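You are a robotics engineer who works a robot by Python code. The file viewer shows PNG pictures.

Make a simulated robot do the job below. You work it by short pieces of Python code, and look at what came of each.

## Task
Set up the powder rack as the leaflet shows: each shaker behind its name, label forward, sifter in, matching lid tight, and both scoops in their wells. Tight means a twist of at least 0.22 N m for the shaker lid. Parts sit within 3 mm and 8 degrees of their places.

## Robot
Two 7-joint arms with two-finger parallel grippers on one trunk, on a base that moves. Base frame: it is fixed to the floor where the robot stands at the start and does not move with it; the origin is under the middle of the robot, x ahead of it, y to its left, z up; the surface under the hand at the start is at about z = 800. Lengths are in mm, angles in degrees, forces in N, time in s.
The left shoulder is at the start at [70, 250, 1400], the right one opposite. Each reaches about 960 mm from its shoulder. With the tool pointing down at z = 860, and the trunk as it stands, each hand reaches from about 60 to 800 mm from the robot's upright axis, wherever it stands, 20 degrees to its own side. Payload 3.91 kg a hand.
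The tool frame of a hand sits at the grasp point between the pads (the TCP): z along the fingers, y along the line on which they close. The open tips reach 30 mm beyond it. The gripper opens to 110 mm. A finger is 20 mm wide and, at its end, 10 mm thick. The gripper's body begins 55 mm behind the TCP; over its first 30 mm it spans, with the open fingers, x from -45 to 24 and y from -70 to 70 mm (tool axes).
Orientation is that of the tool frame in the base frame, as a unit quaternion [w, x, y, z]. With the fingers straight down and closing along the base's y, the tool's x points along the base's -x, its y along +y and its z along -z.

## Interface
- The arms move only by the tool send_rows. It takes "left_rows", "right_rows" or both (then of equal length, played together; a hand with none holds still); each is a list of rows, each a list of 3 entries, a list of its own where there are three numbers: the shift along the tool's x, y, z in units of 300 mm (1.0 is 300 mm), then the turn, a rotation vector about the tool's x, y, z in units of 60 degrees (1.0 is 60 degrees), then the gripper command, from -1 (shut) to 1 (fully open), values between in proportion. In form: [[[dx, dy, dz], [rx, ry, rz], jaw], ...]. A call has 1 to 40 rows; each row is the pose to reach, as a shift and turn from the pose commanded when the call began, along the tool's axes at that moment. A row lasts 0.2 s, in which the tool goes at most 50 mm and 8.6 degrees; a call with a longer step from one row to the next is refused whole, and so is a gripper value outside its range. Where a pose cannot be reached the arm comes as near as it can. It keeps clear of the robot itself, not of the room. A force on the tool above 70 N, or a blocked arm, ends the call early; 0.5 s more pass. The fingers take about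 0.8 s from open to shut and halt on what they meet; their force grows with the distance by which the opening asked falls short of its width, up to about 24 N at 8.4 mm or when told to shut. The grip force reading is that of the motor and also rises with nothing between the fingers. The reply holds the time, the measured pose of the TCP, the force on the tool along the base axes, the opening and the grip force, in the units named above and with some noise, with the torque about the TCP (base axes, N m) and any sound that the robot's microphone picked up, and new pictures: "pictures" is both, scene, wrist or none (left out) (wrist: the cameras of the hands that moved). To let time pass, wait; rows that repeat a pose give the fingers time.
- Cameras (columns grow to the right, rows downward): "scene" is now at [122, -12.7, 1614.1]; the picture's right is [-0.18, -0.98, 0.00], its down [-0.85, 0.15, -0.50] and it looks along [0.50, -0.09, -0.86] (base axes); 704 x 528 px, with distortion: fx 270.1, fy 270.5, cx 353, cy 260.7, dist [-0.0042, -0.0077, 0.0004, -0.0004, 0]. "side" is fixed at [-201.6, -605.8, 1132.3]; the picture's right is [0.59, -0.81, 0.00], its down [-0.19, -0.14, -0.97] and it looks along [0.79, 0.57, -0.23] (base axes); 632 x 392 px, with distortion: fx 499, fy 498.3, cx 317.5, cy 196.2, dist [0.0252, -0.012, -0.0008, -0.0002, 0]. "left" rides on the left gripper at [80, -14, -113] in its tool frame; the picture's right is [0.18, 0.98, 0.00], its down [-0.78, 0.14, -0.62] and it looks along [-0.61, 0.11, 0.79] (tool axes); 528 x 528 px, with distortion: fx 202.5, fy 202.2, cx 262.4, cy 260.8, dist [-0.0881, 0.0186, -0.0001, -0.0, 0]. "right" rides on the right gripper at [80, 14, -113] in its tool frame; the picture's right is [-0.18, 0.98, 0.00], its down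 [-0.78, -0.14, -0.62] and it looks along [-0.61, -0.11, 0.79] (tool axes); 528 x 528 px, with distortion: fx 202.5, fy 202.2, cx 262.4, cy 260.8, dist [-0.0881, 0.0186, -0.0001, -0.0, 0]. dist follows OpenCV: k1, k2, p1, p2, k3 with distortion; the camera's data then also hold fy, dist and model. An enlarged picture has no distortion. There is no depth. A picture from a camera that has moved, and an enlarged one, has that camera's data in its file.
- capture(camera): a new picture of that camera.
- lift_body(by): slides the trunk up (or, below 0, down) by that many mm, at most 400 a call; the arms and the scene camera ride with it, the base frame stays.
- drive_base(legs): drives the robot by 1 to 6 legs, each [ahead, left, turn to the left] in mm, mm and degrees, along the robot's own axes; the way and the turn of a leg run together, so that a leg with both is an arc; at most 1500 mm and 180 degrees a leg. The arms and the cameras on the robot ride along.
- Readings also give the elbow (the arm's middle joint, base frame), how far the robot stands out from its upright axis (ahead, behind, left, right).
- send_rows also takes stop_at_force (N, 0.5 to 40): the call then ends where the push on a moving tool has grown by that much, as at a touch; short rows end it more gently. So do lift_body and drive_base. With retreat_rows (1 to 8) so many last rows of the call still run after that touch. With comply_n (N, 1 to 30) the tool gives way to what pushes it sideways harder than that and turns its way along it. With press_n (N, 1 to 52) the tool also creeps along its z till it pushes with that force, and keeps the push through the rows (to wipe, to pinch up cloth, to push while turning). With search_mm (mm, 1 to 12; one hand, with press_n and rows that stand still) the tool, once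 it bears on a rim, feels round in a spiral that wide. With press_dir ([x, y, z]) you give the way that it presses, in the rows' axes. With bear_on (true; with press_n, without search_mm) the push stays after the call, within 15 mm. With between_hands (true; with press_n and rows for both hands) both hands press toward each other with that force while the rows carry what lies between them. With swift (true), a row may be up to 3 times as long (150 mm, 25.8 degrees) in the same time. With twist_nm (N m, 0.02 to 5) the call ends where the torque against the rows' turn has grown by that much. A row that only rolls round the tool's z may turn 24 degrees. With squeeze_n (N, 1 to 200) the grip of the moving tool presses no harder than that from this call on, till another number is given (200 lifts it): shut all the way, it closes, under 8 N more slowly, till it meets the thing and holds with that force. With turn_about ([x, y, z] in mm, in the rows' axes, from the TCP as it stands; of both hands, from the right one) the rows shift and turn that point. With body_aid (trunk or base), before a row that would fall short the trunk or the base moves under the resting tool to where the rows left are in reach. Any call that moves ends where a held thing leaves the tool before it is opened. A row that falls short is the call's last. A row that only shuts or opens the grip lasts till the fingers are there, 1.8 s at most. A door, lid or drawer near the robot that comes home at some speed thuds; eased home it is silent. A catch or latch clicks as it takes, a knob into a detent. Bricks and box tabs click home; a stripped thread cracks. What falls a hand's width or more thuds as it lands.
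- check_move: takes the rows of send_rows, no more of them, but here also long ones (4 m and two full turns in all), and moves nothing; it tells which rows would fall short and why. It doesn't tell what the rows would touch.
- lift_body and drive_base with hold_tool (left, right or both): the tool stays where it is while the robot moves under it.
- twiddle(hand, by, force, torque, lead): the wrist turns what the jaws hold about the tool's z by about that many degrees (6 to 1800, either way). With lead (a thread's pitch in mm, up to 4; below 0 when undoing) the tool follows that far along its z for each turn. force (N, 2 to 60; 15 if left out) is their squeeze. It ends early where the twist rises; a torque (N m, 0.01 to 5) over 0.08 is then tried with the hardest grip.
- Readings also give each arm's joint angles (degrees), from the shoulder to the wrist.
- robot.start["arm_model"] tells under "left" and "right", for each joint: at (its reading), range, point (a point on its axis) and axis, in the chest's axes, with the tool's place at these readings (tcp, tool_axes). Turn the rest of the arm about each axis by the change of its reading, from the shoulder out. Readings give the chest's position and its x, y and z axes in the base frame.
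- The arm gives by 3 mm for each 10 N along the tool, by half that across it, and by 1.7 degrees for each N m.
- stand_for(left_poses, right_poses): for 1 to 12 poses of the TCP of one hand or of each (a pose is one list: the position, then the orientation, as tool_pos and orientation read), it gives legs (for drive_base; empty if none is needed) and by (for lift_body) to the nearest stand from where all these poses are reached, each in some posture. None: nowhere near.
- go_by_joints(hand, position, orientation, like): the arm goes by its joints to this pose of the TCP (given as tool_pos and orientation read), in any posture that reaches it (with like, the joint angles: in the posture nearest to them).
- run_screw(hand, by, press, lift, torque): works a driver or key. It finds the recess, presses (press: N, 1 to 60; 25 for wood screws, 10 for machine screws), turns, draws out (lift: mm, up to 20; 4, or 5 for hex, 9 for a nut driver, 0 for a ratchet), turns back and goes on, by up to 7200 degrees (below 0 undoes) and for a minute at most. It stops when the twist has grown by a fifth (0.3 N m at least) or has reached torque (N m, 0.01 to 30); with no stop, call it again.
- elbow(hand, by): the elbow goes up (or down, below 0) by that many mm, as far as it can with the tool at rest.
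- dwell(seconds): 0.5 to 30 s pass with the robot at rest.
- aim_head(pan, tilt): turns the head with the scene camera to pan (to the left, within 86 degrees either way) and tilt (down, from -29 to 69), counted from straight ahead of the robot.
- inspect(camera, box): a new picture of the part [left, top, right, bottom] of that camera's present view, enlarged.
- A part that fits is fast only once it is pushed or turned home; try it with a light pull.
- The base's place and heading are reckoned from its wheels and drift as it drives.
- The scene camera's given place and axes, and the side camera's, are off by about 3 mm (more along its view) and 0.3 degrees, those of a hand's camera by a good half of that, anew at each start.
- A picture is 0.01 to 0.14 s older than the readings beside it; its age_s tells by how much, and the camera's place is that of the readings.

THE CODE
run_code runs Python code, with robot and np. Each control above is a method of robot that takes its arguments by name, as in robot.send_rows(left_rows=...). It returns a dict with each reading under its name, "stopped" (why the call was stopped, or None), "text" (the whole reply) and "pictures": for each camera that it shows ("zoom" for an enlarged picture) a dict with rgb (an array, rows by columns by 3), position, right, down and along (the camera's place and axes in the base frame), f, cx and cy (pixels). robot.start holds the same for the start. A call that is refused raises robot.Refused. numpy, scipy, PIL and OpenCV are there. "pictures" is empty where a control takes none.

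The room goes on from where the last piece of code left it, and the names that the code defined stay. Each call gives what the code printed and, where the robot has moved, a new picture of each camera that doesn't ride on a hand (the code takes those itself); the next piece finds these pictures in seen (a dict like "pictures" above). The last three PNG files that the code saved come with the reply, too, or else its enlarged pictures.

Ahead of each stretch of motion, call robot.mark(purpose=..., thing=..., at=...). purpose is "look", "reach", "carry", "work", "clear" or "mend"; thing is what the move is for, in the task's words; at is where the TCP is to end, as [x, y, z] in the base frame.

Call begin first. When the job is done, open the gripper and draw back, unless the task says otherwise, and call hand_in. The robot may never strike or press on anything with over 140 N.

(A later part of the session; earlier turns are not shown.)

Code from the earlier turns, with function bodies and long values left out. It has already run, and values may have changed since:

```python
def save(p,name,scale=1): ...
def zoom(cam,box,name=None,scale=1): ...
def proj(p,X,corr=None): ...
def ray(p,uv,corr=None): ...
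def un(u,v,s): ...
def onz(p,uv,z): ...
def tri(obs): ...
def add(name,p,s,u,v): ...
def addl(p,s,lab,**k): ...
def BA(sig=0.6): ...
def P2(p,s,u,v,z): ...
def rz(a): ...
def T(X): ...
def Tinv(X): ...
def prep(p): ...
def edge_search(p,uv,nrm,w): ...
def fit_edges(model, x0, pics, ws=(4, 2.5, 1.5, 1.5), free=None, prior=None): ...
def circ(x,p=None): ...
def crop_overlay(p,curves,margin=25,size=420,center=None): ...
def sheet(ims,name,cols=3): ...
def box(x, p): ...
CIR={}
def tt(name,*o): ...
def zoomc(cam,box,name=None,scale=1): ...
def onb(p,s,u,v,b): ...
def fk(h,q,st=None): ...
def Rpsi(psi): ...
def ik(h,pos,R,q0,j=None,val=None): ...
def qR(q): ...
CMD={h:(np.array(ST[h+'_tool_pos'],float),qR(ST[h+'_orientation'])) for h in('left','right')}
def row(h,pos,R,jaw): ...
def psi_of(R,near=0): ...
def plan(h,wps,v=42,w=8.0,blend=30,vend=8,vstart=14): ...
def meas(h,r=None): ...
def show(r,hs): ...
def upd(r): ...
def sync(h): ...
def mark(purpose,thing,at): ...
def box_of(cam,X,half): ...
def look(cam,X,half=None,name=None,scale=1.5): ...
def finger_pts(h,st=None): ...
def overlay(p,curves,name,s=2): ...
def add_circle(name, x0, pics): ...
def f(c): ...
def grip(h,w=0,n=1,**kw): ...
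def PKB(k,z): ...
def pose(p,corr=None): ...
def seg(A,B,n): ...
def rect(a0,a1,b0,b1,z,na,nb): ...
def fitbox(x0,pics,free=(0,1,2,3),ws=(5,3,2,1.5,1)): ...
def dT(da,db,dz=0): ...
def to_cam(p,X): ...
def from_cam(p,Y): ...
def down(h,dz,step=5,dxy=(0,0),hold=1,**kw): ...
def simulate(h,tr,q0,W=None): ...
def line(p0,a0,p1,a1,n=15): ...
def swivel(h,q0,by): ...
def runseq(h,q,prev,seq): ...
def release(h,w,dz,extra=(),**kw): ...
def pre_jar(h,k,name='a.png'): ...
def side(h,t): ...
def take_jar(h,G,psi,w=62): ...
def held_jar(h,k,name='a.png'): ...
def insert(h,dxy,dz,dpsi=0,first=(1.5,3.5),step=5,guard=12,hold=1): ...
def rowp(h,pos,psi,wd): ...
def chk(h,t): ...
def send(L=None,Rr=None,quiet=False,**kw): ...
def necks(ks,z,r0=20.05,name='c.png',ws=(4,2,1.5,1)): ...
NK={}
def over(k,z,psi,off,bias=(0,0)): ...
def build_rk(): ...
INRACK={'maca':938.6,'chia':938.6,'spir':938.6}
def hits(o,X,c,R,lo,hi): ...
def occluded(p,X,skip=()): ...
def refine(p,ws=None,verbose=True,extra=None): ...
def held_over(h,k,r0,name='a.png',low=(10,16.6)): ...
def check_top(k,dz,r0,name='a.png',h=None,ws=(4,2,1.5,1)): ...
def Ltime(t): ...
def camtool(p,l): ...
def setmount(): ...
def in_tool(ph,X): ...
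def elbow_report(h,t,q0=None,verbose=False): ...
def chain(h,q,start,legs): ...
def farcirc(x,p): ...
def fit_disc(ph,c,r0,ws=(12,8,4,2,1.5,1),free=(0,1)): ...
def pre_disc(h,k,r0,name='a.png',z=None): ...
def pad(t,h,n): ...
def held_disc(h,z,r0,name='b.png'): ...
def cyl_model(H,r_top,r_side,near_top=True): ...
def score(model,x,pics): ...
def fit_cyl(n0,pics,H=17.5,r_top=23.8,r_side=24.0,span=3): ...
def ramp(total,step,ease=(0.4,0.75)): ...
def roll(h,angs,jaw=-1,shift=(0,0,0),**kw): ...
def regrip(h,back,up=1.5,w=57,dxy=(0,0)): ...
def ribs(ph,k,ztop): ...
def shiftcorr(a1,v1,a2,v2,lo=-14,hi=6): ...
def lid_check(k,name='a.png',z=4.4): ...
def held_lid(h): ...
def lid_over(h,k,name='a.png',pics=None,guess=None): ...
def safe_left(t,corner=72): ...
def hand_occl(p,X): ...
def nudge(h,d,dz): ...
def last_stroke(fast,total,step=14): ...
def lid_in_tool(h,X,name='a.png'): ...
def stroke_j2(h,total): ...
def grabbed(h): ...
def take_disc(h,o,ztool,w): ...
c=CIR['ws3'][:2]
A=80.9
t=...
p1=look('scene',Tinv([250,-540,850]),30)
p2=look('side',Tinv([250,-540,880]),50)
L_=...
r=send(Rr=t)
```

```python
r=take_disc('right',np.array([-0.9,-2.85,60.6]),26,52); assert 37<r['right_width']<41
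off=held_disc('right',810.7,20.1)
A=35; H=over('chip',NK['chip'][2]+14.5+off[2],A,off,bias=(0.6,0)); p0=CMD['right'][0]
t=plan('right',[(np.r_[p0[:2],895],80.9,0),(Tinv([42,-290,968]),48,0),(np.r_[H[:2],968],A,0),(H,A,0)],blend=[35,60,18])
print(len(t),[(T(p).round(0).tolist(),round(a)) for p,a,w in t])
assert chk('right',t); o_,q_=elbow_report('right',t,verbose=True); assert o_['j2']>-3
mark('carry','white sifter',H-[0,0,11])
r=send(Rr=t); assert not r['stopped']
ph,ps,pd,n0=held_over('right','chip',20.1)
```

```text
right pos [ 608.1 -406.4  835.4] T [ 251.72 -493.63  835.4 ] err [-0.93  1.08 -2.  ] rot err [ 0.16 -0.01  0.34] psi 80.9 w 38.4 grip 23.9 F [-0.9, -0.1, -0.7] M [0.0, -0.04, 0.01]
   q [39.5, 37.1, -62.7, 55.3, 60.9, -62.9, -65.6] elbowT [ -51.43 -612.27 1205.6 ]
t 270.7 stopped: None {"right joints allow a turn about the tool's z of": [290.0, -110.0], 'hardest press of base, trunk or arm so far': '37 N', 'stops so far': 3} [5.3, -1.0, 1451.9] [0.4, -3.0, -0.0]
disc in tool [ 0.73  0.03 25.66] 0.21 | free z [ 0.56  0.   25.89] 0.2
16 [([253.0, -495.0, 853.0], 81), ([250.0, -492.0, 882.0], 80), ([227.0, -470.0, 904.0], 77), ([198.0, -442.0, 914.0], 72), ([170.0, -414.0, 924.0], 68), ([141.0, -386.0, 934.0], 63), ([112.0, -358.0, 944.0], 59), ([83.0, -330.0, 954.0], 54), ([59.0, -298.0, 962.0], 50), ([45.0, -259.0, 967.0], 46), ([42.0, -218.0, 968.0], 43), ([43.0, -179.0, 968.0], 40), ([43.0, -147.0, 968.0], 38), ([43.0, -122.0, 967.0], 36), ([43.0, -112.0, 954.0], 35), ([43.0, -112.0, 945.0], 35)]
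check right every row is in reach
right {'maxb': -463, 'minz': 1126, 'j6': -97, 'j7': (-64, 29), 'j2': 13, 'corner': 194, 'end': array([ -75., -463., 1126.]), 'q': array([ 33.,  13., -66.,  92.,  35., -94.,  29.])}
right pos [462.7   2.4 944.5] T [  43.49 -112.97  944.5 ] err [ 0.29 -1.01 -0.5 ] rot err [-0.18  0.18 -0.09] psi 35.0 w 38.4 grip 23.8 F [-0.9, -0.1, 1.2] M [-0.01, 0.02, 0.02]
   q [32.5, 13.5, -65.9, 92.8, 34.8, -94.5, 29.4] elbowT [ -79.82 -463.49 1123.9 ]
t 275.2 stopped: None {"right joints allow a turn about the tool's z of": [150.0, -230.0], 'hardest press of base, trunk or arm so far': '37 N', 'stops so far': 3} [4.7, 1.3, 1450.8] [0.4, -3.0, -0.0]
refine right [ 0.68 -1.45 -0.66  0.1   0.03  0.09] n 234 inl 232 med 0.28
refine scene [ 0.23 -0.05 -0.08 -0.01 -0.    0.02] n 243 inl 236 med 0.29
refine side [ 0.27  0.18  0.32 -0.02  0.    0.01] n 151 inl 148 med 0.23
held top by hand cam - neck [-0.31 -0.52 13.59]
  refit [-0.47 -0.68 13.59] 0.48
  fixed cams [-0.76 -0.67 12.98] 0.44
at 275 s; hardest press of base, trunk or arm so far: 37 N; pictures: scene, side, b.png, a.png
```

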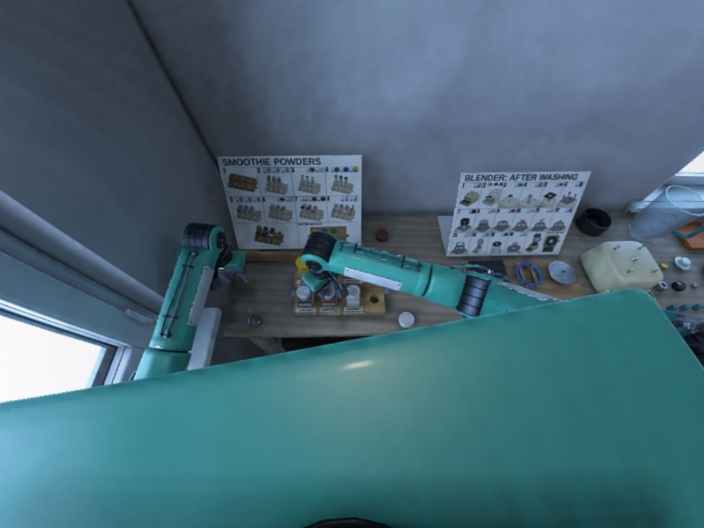

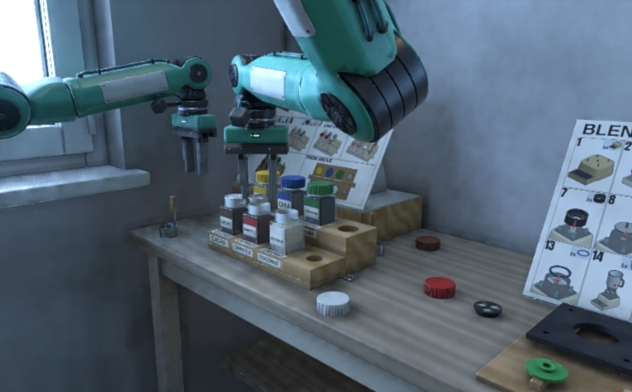

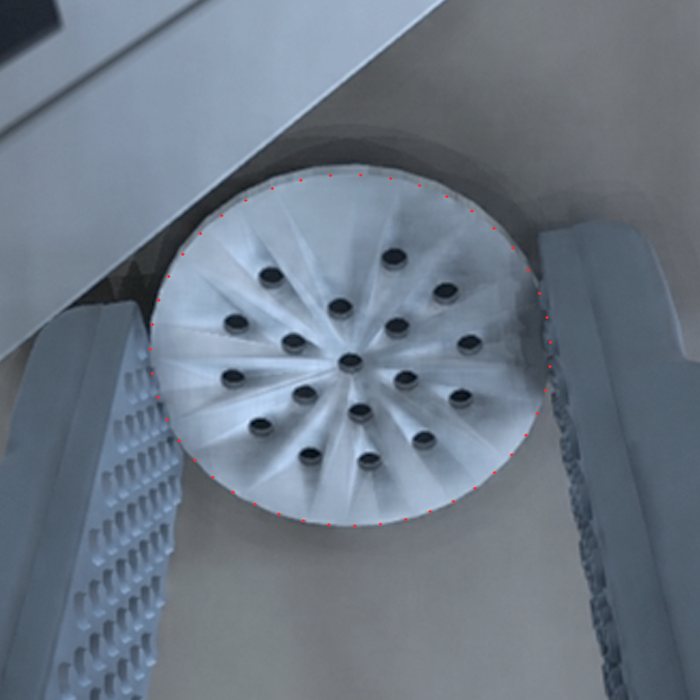

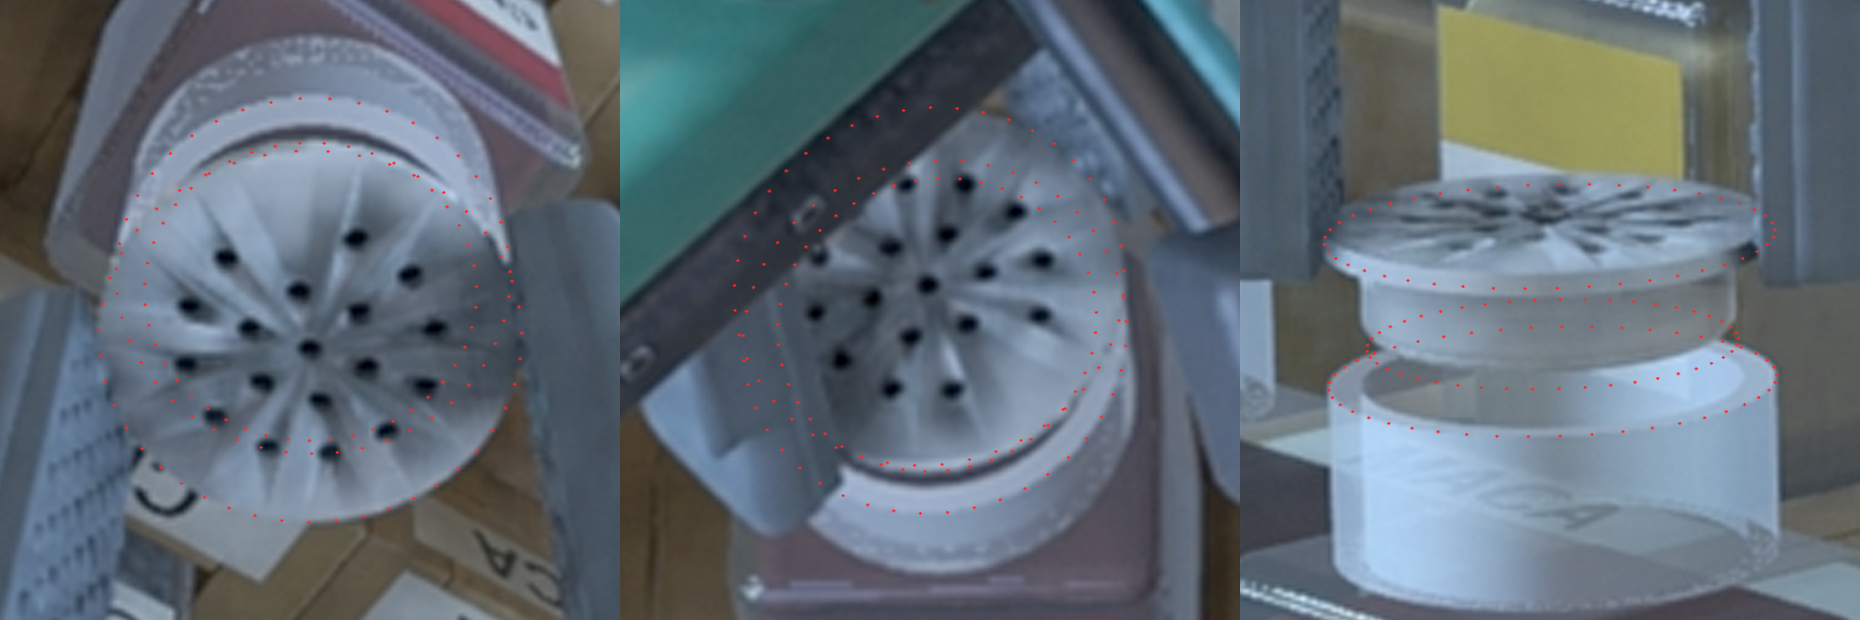

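```python
r=insert('right',(0.8,0.7),11.2,first=(0.5,1.8),step=3,guard=6)
ph,ps,pd,n0=held_over('right','chip',20.1)
```

```text
right pos [462.4   3.5 934.2] T [  43.02 -111.93  934.2 ] err [-0.91 -0.47  0.4 ] rot err [ 0.07  0.14 -0.09] psi 35.0 w 38.9 grip 24.0 F [0.9, 0.2, 2.8] M [0.08, 0.02, -0.02]
   q [32.1, 13.3, -66.2, 91.3, 34.3, -93.0, 28.9] elbowT [ -80.06 -460.08 1124.3 ]
t 276.8 stopped: None {"right joints allow a turn about the tool's z of": [150.0, -230.0], 'hardest press of base, trunk or arm so far': '37 N', 'stops so far': 3} [4.4, 1.2, 1450.9] [0.4, -3.0, -0.0]
refine right [ 0.26 -0.13 -0.86  0.18 -0.01  0.03] n 237 inl 236 med 0.28
refine scene [ 0.18 -0.06  0.15 -0.01 -0.01  0.01] n 230 inl 222 med 0.29
refine side [ 0.25  0.16  0.31 -0.02  0.    0.01] n 151 inl 148 med 0.24
held top by hand cam - neck [ 0.09 -0.24  2.65]
  refit [ 0.16 -0.29  2.65] 0.3
  fixed cams [ 0.4  -0.11  1.84] 0.48
at 277 s; hardest press of base, trunk or arm so far: 37 N; pictures: scene, side, a.png
```

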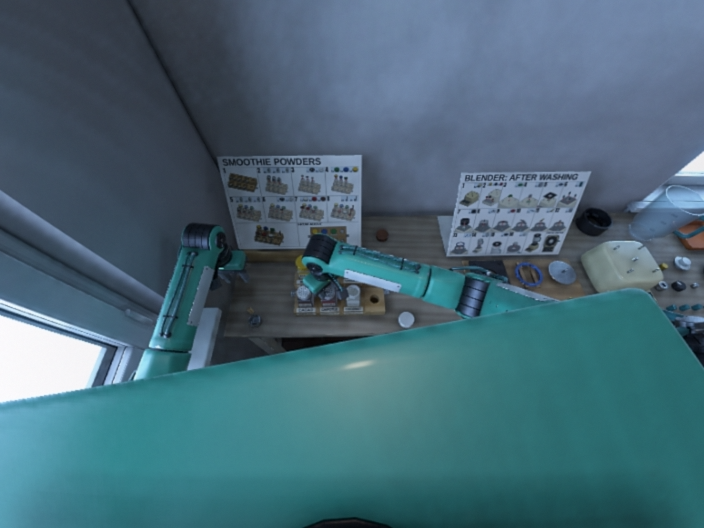

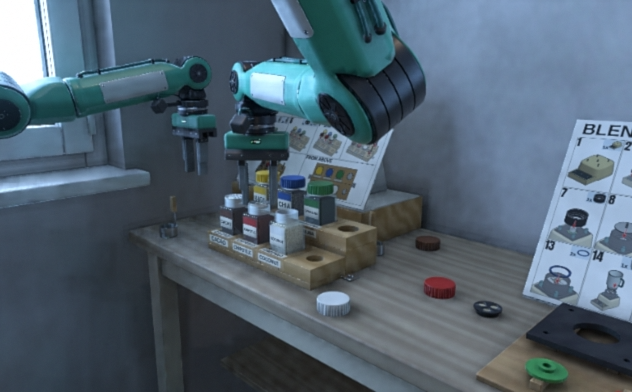

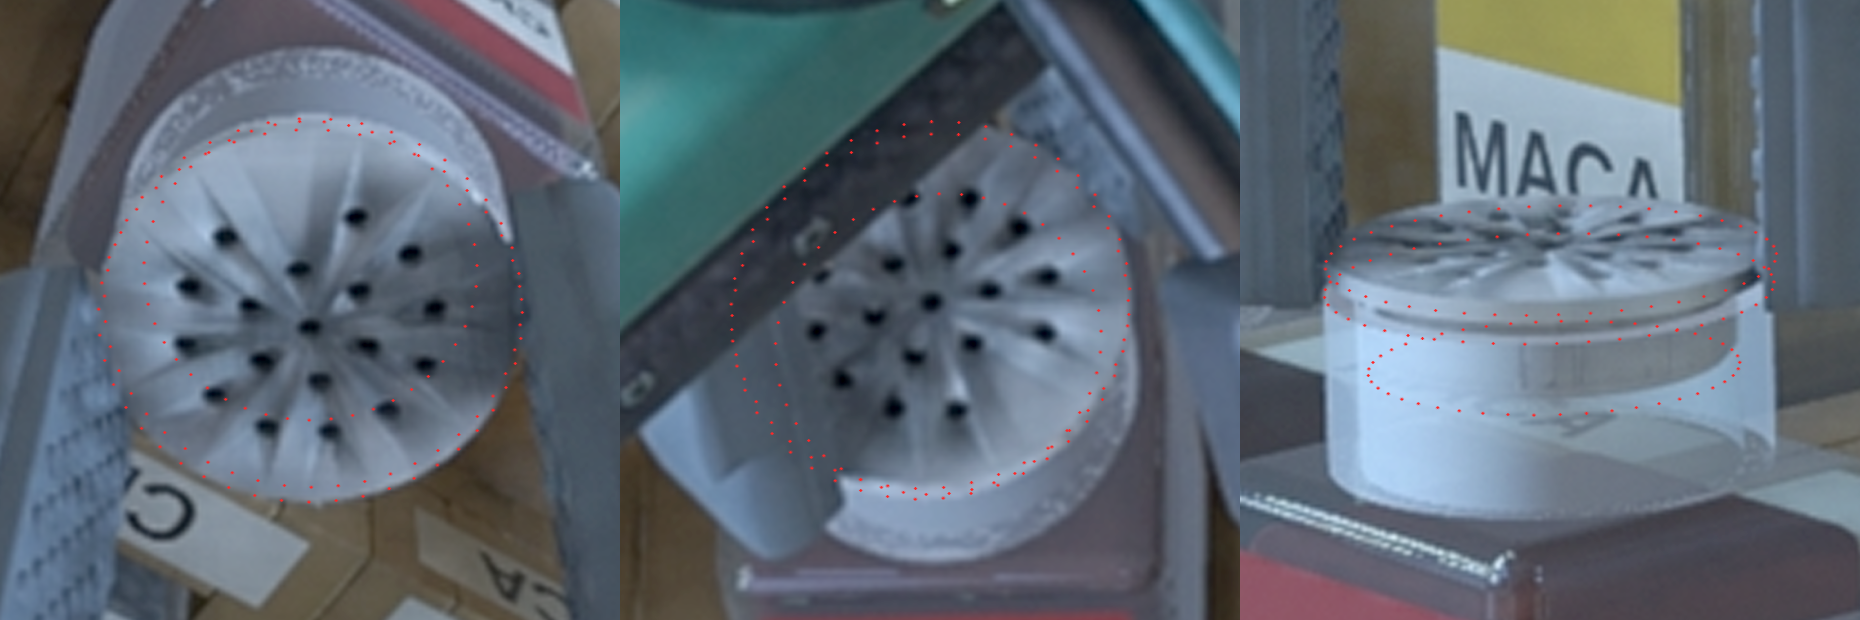

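```python
c=CIR['bsR'][:2]; A=60
t=release('right',52,28,extra=[(Tinv([42,-290,962]),45,54),(np.r_[c,905],A,54),(np.r_[c,872],A,54)],blend=[8,60,25])
print(len(t),[(T(p).round(0).tolist(),round(a)) for p,a,w in t])
assert chk('right',t); elbow_report('right',t,verbose=True)
mark('reach','black sifter',np.r_[c,837])
r=send(Rr=t); assert not r['stopped']
INRACK['chip']=906.6
o=pre_disc('right','bsR',20.1)
x=check_top('chip',2,20.1,'b.png')
```

```text
17 [([44.0, -111.0, 934.0], 35), ([44.0, -111.0, 934.0], 35), ([44.0, -111.0, 949.0], 35), ([44.0, -130.0, 962.0], 36), ([43.0, -169.0, 962.0], 38), ([43.0, -209.0, 962.0], 40), ([43.0, -250.0, 962.0], 43), ([47.0, -290.0, 958.0], 45), ([57.0, -329.0, 952.0], 48), ([70.0, -367.0, 943.0], 50), ([83.0, -404.0, 934.0], 52), ([97.0, -441.0, 926.0], 55), ([110.0, -476.0, 917.0], 57), ([120.0, -505.0, 910.0], 59), ([126.0, -523.0, 897.0], 60), ([128.0, -526.0, 881.0], 60), ([128.0, -526.0, 872.0], 60)]
check right every row is in reach
right {'maxb': -461, 'minz': 1123, 'j6': -96, 'j7': (-31, 29), 'j2': 13, 'corner': 197, 'end': array([-138., -716., 1237.]), 'q': array([ 26.,  55., -60.,  86.,  57., -64., -31.])}
right pos [ 480.6 -420.3  870.5] T [ 128.02 -527.52  870.5 ] err [ 0.24 -1.11 -1.5 ] rot err [-0.16  0.04  0.16] psi 60.0 w 53.6 grip 0.0 F [0.1, -0.5, 0.1] M [0.01, 0.01, 0.01]
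   q [25.5, 54.6, -59.1, 86.4, 56.3, -63.6, -30.4] elbowT [-143.48 -719.17 1237.5 ]
t 281.4 stopped: None {"right joints allow a turn about the tool's z of": [270.0, -150.0], 'hardest press of base, trunk or arm so far': '37 N', 'stops so far': 3} [4.0, -1.1, 1453.2] [0.4, -3.0, -0.0]
bsR [ 480.12 -418.33  810.57   20.1 ] 0.35 in tool [-1.66 -0.21 57.76] free z [-3.09 -0.41 60.04] 0.15
chip top - neck [-0.18 -0.11  2.05] 0.19
at 281 s; hardest press of base, trunk or arm so far: 37 N; pictures: scene, side, a.png, b.png
```

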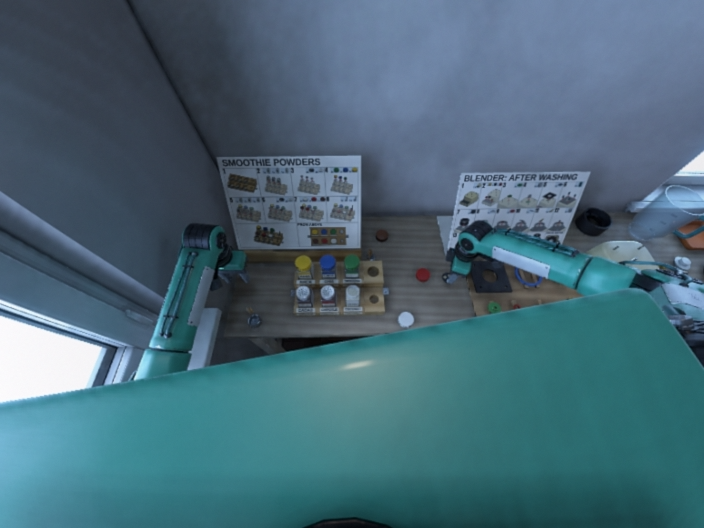

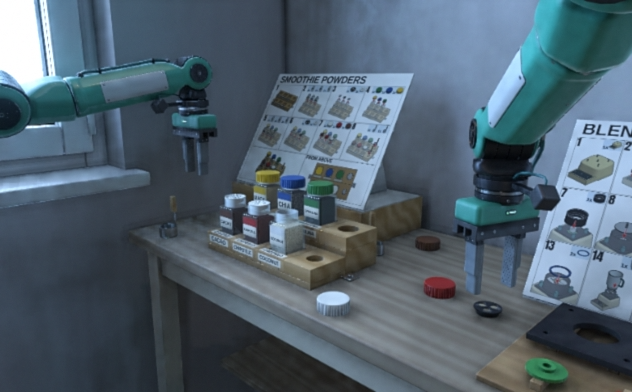

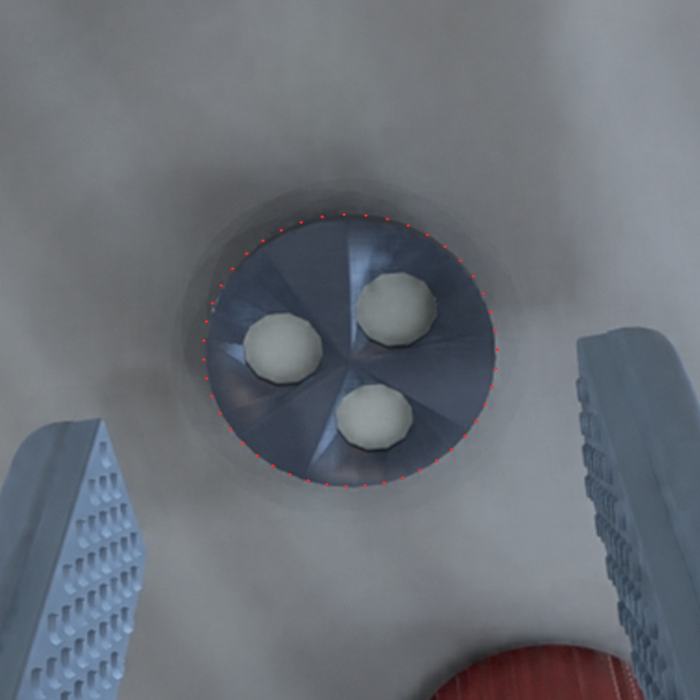

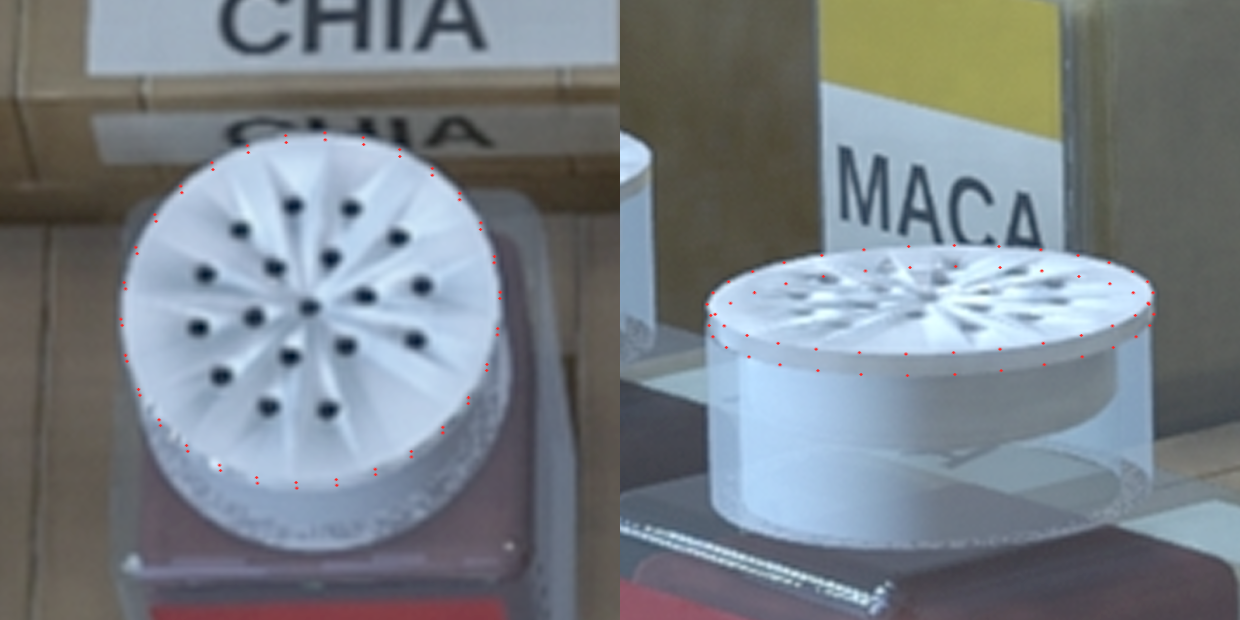

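```python
r=take_disc('right',np.array([-2.2,-0.3,58.7]),26,52); assert 37<r['right_width']<41
off=held_disc('right',810.7,19.95)
A=35; H=over('coco',NK['coco'][2]+14.5+off[2],A,off,bias=(0.8,0.3)); p0=CMD['right'][0]
t=plan('right',[(np.r_[p0[:2],885],60,0),(Tinv([48,-290,966]),42,0),(np.r_[H[:2],966],A,0),(H,A,0)],blend=[30,50,18])
print(len(t),[(T(p).round(0).tolist(),round(a)) for p,a,w in t])
assert chk('right',t); o_,q_=elbow_report('right',t,verbose=True); assert o_['j2']>-3
mark('carry','black sifter',H-[0,0,11])
r=send(Rr=t); assert not r['stopped']
ph,ps,pd,n0=held_over('right','coco',19.95)
```

```text
right pos [ 481.8 -416.8  835.9] T [ 128.65 -523.88  835.9 ] err [ 0.08  0.63 -3.4 ] rot err [-0.04 -0.16  0.26] psi 60.0 w 38.8 grip 24.1 F [-0.5, -0.2, -0.3] M [0.01, 0.02, -0.01]
   q [25.7, 51.9, -61.3, 81.3, 55.7, -60.2, -31.5] elbowT [-134.33 -706.16 1220.9 ]
t 284.0 stopped: None {"right joints allow a turn about the tool's z of": [270.0, -150.0], 'hardest press of base, trunk or arm so far': '37 N', 'stops so far': 3} [4.6, -0.7, 1451.9] [0.4, -3.0, -0.0]
disc in tool [ 0.25  0.08 26.46] 0.21 | free z [ 0.36  0.1  26.3 ] 0.17
13 [([129.0, -525.0, 855.0], 60), ([126.0, -516.0, 882.0], 59), ([114.0, -483.0, 899.0], 57), ([102.0, -446.0, 912.0], 54), ([89.0, -409.0, 925.0], 51), ([76.0, -372.0, 938.0], 48), ([63.0, -335.0, 951.0], 45), ([53.0, -296.0, 961.0], 43), ([47.0, -257.0, 966.0], 40), ([45.0, -226.0, 966.0], 38), ([44.0, -201.0, 966.0], 36), ([43.0, -189.0, 955.0], 35), ([43.0, -189.0, 945.0], 35)]
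check right every row is in reach
right {'maxb': -535, 'minz': 1135, 'j6': -95, 'j7': (-31, 28), 'j2': 24, 'corner': 232, 'end': array([ -87., -535., 1135.]), 'q': array([ 31.,  24., -65., 100.,  37., -93.,  27.])}
right pos [450.7 -71.4 944.3] T [  43.32 -187.74  944.3 ] err [ 0.41  0.87 -1.18] rot err [0.18 0.18 0.28] psi 35.0 w 38.8 grip 24.5 F [0.0, 0.0, 1.0] M [0.02, 0.0, -0.02]
   q [30.0, 23.7, -64.2, 100.7, 37.0, -92.9, 27.1] elbowT [ -90.68 -537.94 1131.9 ]
t 287.0 stopped: None {"right joints allow a turn about the tool's z of": [190.0, -230.0], 'hardest press of base, trunk or arm so far': '37 N', 'stops so far': 3} [4.0, -0.3, 1450.4] [0.4, -3.0, -0.0]
refine right [-0.35  0.06 -1.75 -0.02  0.02  0.1 ] n 203 inl 203 med 0.28
refine scene [ 0.35  0.05 -0.24  0.   -0.    0.02] n 269 inl 265 med 0.28
refine side [ 0.45  0.29  0.31 -0.03 -0.01  0.02] n 163 inl 158 med 0.26
held top by hand cam - neck [-0.26  1.19 12.85]
  refit [-0.68  0.89 12.85] 0.5
  fixed cams [-0.89  0.97 13.52] 0.49
at 287 s; hardest press of base, trunk or arm so far: 37 N; pictures: scene, side, b.png, a.png
```

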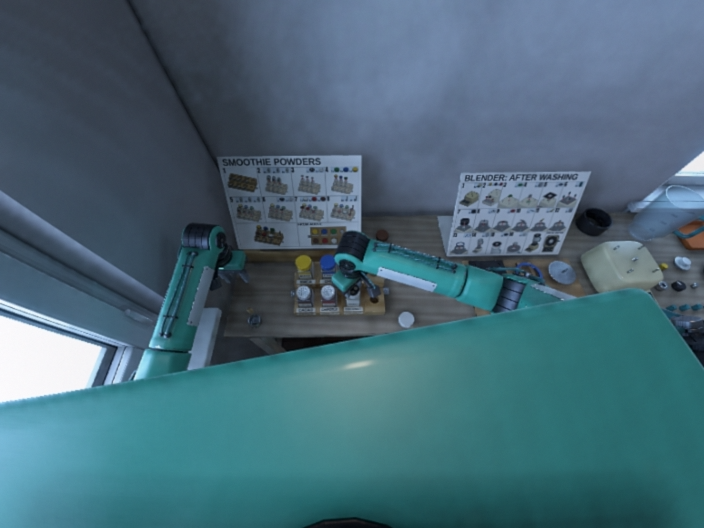

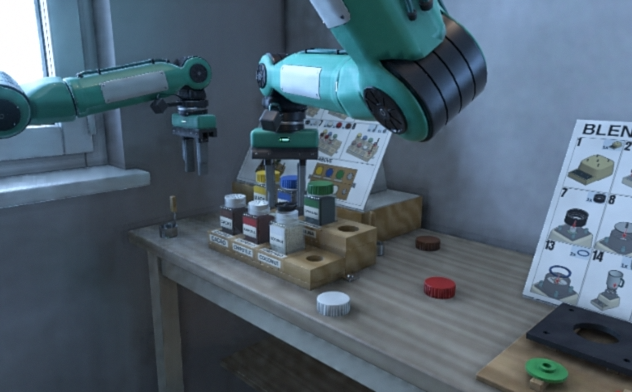

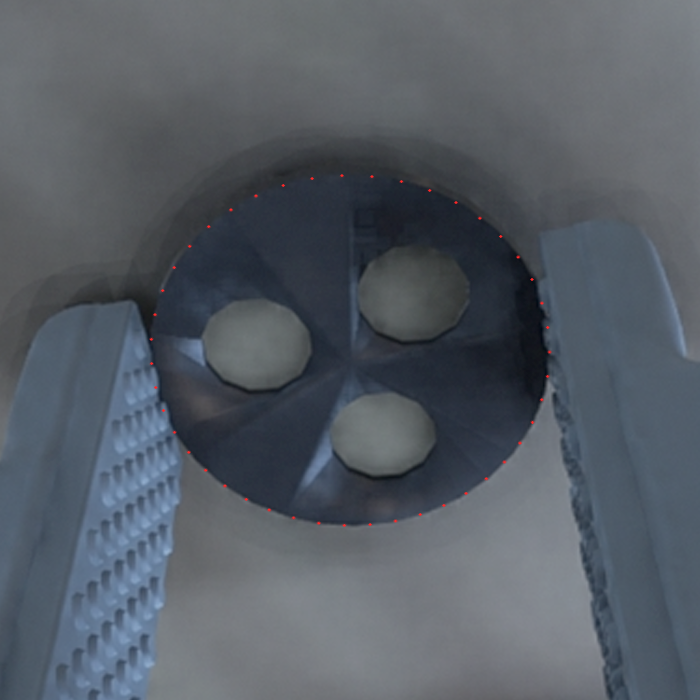

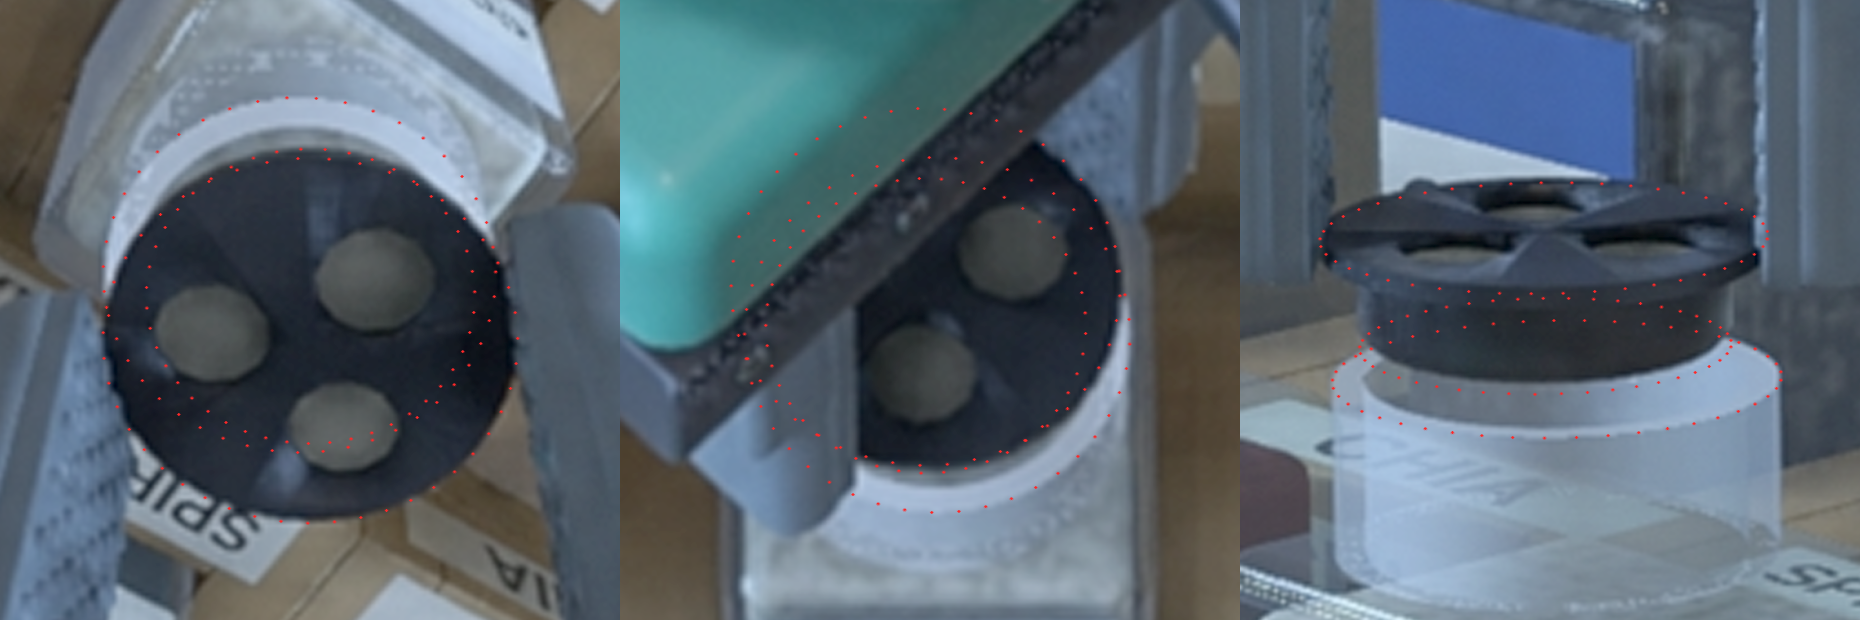

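```python
r=insert('right',(0.8,-1.0),10.3,first=(0.3,1.5),step=3,guard=6)
ph,ps,pd,n0=held_over('right','coco',19.95)
```

```text
right pos [451.2 -73.  933.4] T [  44.06 -189.24  933.4 ] err [ 0.28  0.39 -1.78] rot err [0.11 0.03 0.17] psi 35.0 w 38.8 grip 23.5 F [0.7, -0.3, 0.1] M [0.0, -0.02, 0.03]
   q [29.6, 23.7, -64.4, 99.4, 36.6, -91.6, 26.5] elbowT [ -92.48 -536.21 1133.5 ]
t 288.4 stopped: None {"right joints allow a turn about the tool's z of": [190.0, -230.0], 'hardest press of base, trunk or arm so far': '37 N', 'stops so far': 3} [4.1, -0.0, 1450.4] [0.4, -3.0, -0.0]
refine right [ 0.81 -0.14  0.36  0.12 -0.05  0.09] n 192 inl 192 med 0.27
refine scene [ 0.31 -0.02 -0.2  -0.   -0.    0.01] n 270 inl 268 med 0.28
refine side [ 0.44  0.28  0.31 -0.03 -0.01  0.02] n 163 inl 159 med 0.25
held top by hand cam - neck [ 0.65 -0.77  2.97]
  refit [ 0.19 -1.12  2.97] 0.44
  fixed cams [ 0.05 -1.05  3.78] 0.36
at 288 s; hardest press of base, trunk or arm so far: 37 N; pictures: scene, side, a.png
```

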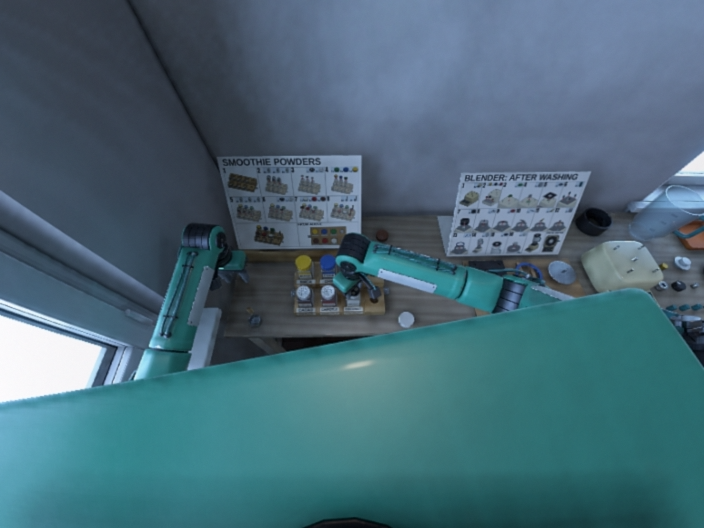

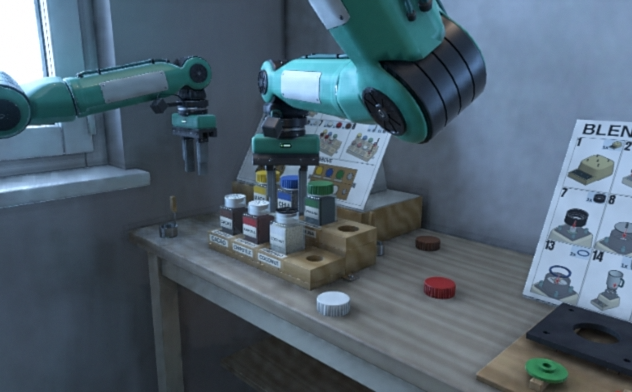

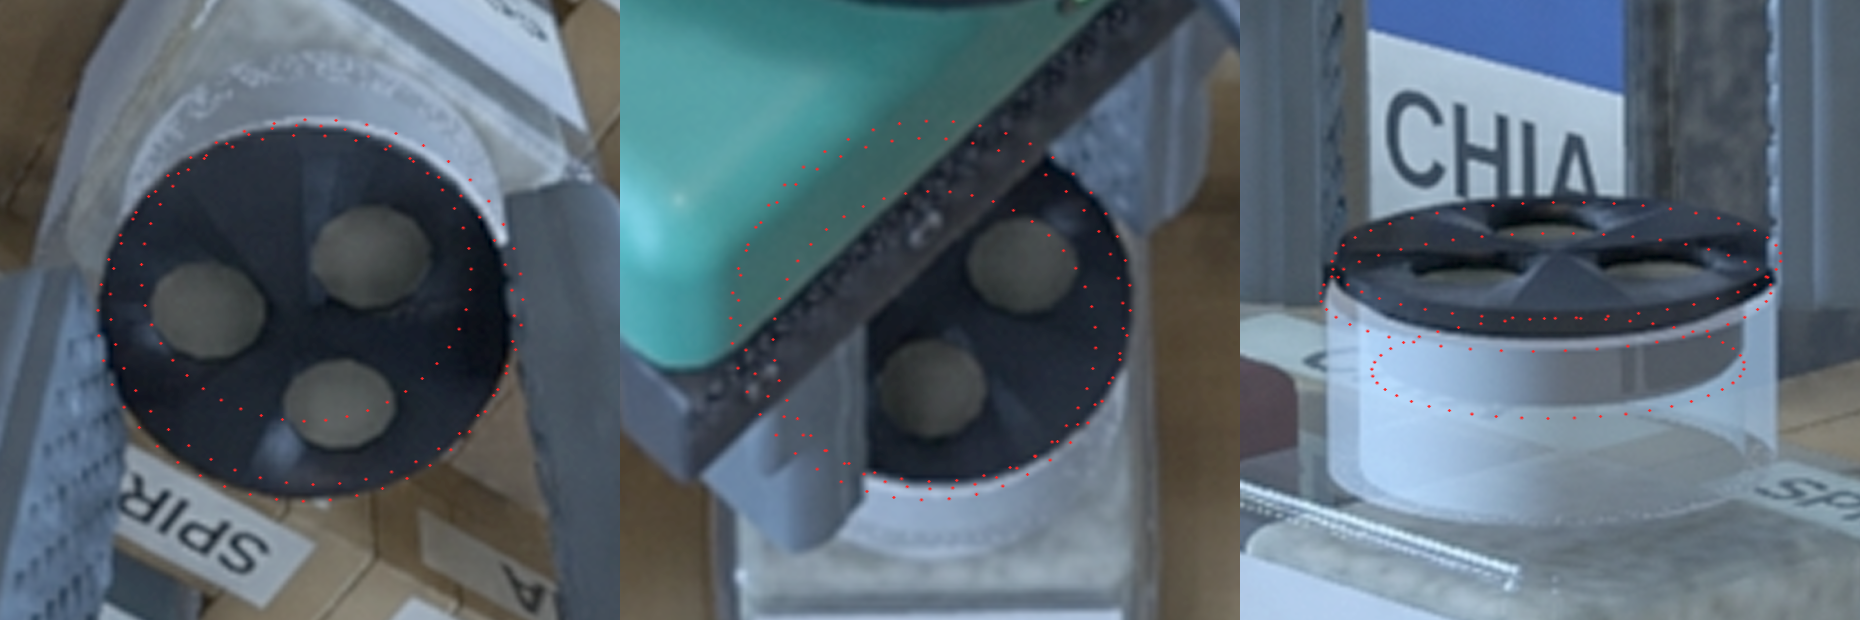

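```python
c=CIR['lid_brown'][:2]; A=80.9
t=release('right',52,28,extra=[(Tinv([50,-290,962]),45,56),(np.r_[c,915]+dT(-20,-10),A,64),(np.r_[c,880],A,64)],blend=[8,60,25])
print(len(t),[(T(p).round(0).tolist(),round(a)) for p,a,w in t])
t2=t+[(np.r_[c,z],A,60) for z in (865,850,834,832)]
chk('right',t2); o_,q=elbow_report('right',t2,verbose=True)
bT=T([*c,0])[:2]
for nm,b in (('cacao',-37.4),('chip',-113.3),('coco',-189.2)):
    print(nm)
    chain('right',q,(np.r_[c,834],A),[('carry',[([*bT,900],A),([60,-300,975],150),([41.65,b,975],210),([41.65,b,931],210)]),('stroke',[([41.65,b,929],-45)])])
ps=look('scene',Tinv([313,-307,820]),30,'a.png',1.5)
```

```text
15 [([44.0, -190.0, 935.0], 35), ([44.0, -190.0, 935.0], 35), ([44.0, -190.0, 950.0], 35), ([45.0, -207.0, 963.0], 37), ([47.0, -245.0, 962.0], 41), ([65.0, -280.0, 959.0], 46), ([100.0, -295.0, 952.0], 52), ([139.0, -300.0, 945.0], 58), ([178.0, -304.0, 937.0], 64), ([217.0, -309.0, 930.0], 70), ([254.0, -313.0, 923.0], 75), ([283.0, -315.0, 915.0], 79), ([300.0, -313.0, 901.0], 81), ([308.0, -309.0, 888.0], 81), ([313.0, -307.0, 880.0], 81)]
check right every row is in reach
right {'maxb': -419, 'minz': 1131, 'j6': -94, 'j7': (-66, 27), 'j2': 9, 'corner': 236, 'end': array([  12., -419., 1207.]), 'q': array([ 51.,   9., -65.,  24.,  58., -62., -66.])}
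cacao
   carry {'maxb': -396, 'minz': 1207, 'j6': -83, 'j7': (-131, -58), 'j2': 6, 'corner': 98, 'end': array([  13., -396., 1210.]), 'q': array([  53.,    6.,  -93.,   80.,   54.,  -78., -131.])}
   stroke {'maxb': -320, 'minz': 1080, 'j6': -99, 'j7': (-128, 86), 'j2': -11, 'corner': 106, 'end': array([-195., -320., 1080.]), 'q': array([ 16., -11., -40.,  80.,   3., -99.,  86.])}
chip
   carry {'maxb': -444, 'minz': 1207, 'j6': -82, 'j7': (-131, -58), 'j2': 13, 'corner': 104, 'end': array([  14., -471., 1213.]), 'q': array([  52.,   17.,  -93.,   91.,   53.,  -77., -131.])}
   stroke {'maxb': -377, 'minz': 1064, 'j6': -102, 'j7': (-128, 82), 'j2': -3, 'corner': 112, 'end': array([-213., -377., 1064.]), 'q': array([  12.,   -3.,  -36.,   90.,    5., -102.,   82.])}
coco
   carry {'maxb': -444, 'minz': 1207, 'j6': -81, 'j7': (-133, -58), 'j2': 13, 'corner': 125, 'end': array([   2., -543., 1224.]), 'q': array([  51.,   27.,  -93.,   99.,   52.,  -76., -133.])}
   stroke {'maxb': -446, 'minz': 1061, 'j6': -102, 'j7': (-130, 81), 'j2': 7, 'corner': 133, 'end': array([-219., -446., 1061.]), 'q': array([   9.,    7.,  -35.,   98.,   11., -102.,   81.])}
at 288 s; hardest press of base, trunk or arm so far: 37 N; pictures: scene, side, a.png
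```

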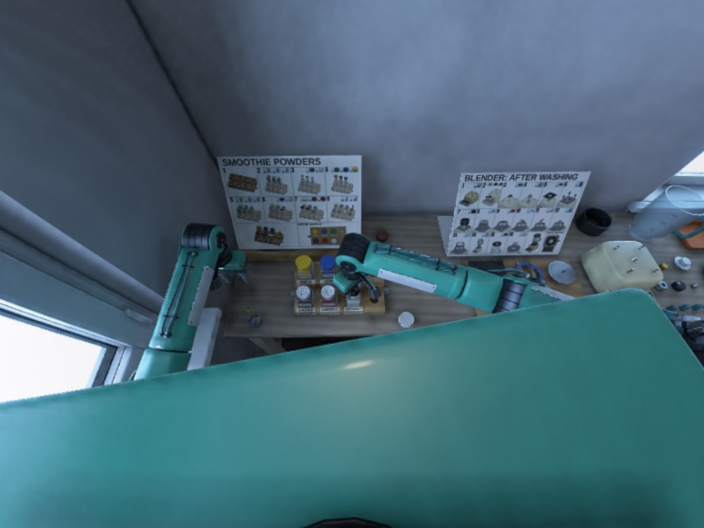

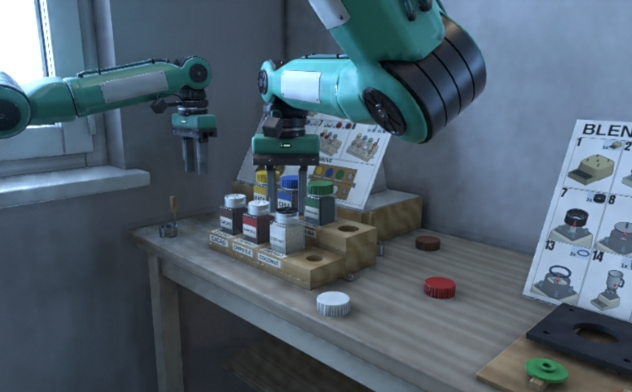

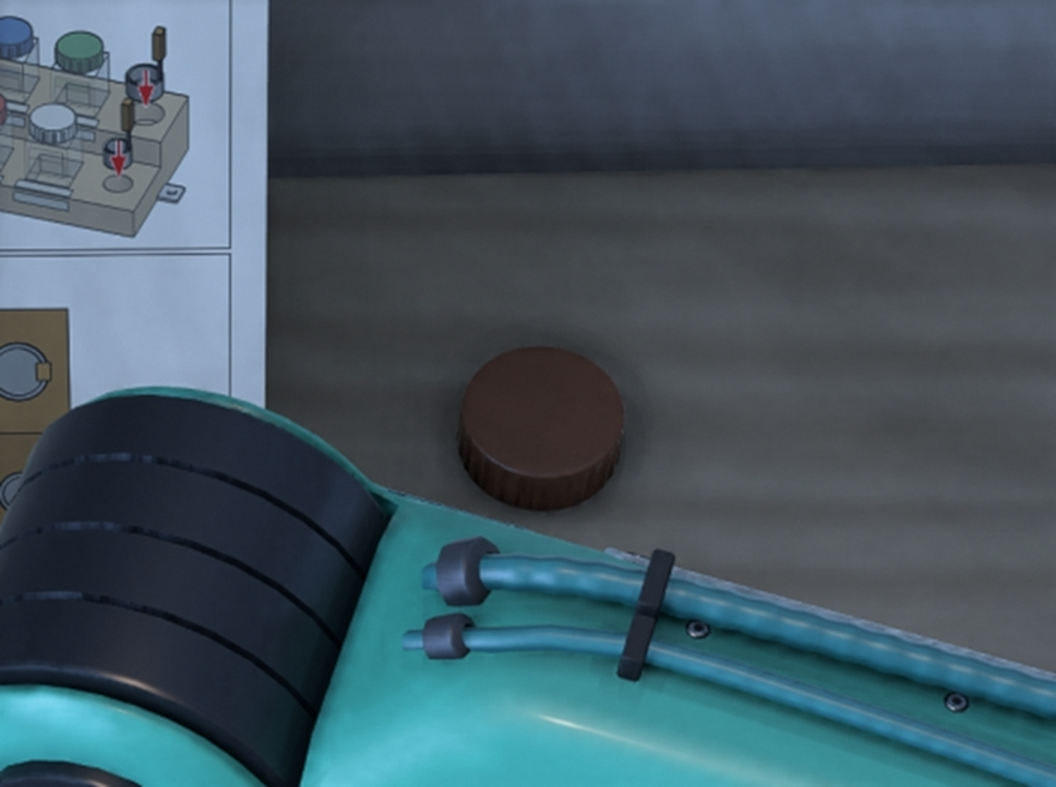

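```python
mark('reach','brown lid',np.r_[c,834])
r=send(Rr=t); assert not r['stopped']
INRACK['coco']=906.6
o=pre_disc('right','lid_brown',23.65,z=818.2)
x=check_top('coco',2,19.95,'b.png')
```

```text
right pos [ 697.1 -230.3  879.1] T [ 311.75 -305.67  879.1 ] err [-0.76  1.49 -0.9 ] rot err [ 0.16 -0.01 -0.31] psi 80.9 w 63.8 grip 0.0 F [-0.5, 0.5, -0.2] M [0.0, 0.01, -0.03]
   q [50.0, 17.6, -65.2, 43.6, 55.8, -69.6, -57.1] elbowT [   9.82 -480.02 1211.  ]
t 292.4 stopped: None {"right joints allow a turn about the tool's z of": [240.0, -110.0], 'hardest press of base, trunk or arm so far': '37 N', 'stops so far': 3} [4.9, 0.0, 1451.3] [0.4, -3.0, -0.0]
lid_brown [ 697.94 -230.61  818.2    23.65] 0.23 in tool [ 0.05 -1.73 61.29] free z [-0.22 -1.79 61.73] 0.18
coco top - neck [-0.43 -0.71  2.06] 0.37
at 292 s; hardest press of base, trunk or arm so far: 37 N; pictures: scene, side, a.png, b.png
```

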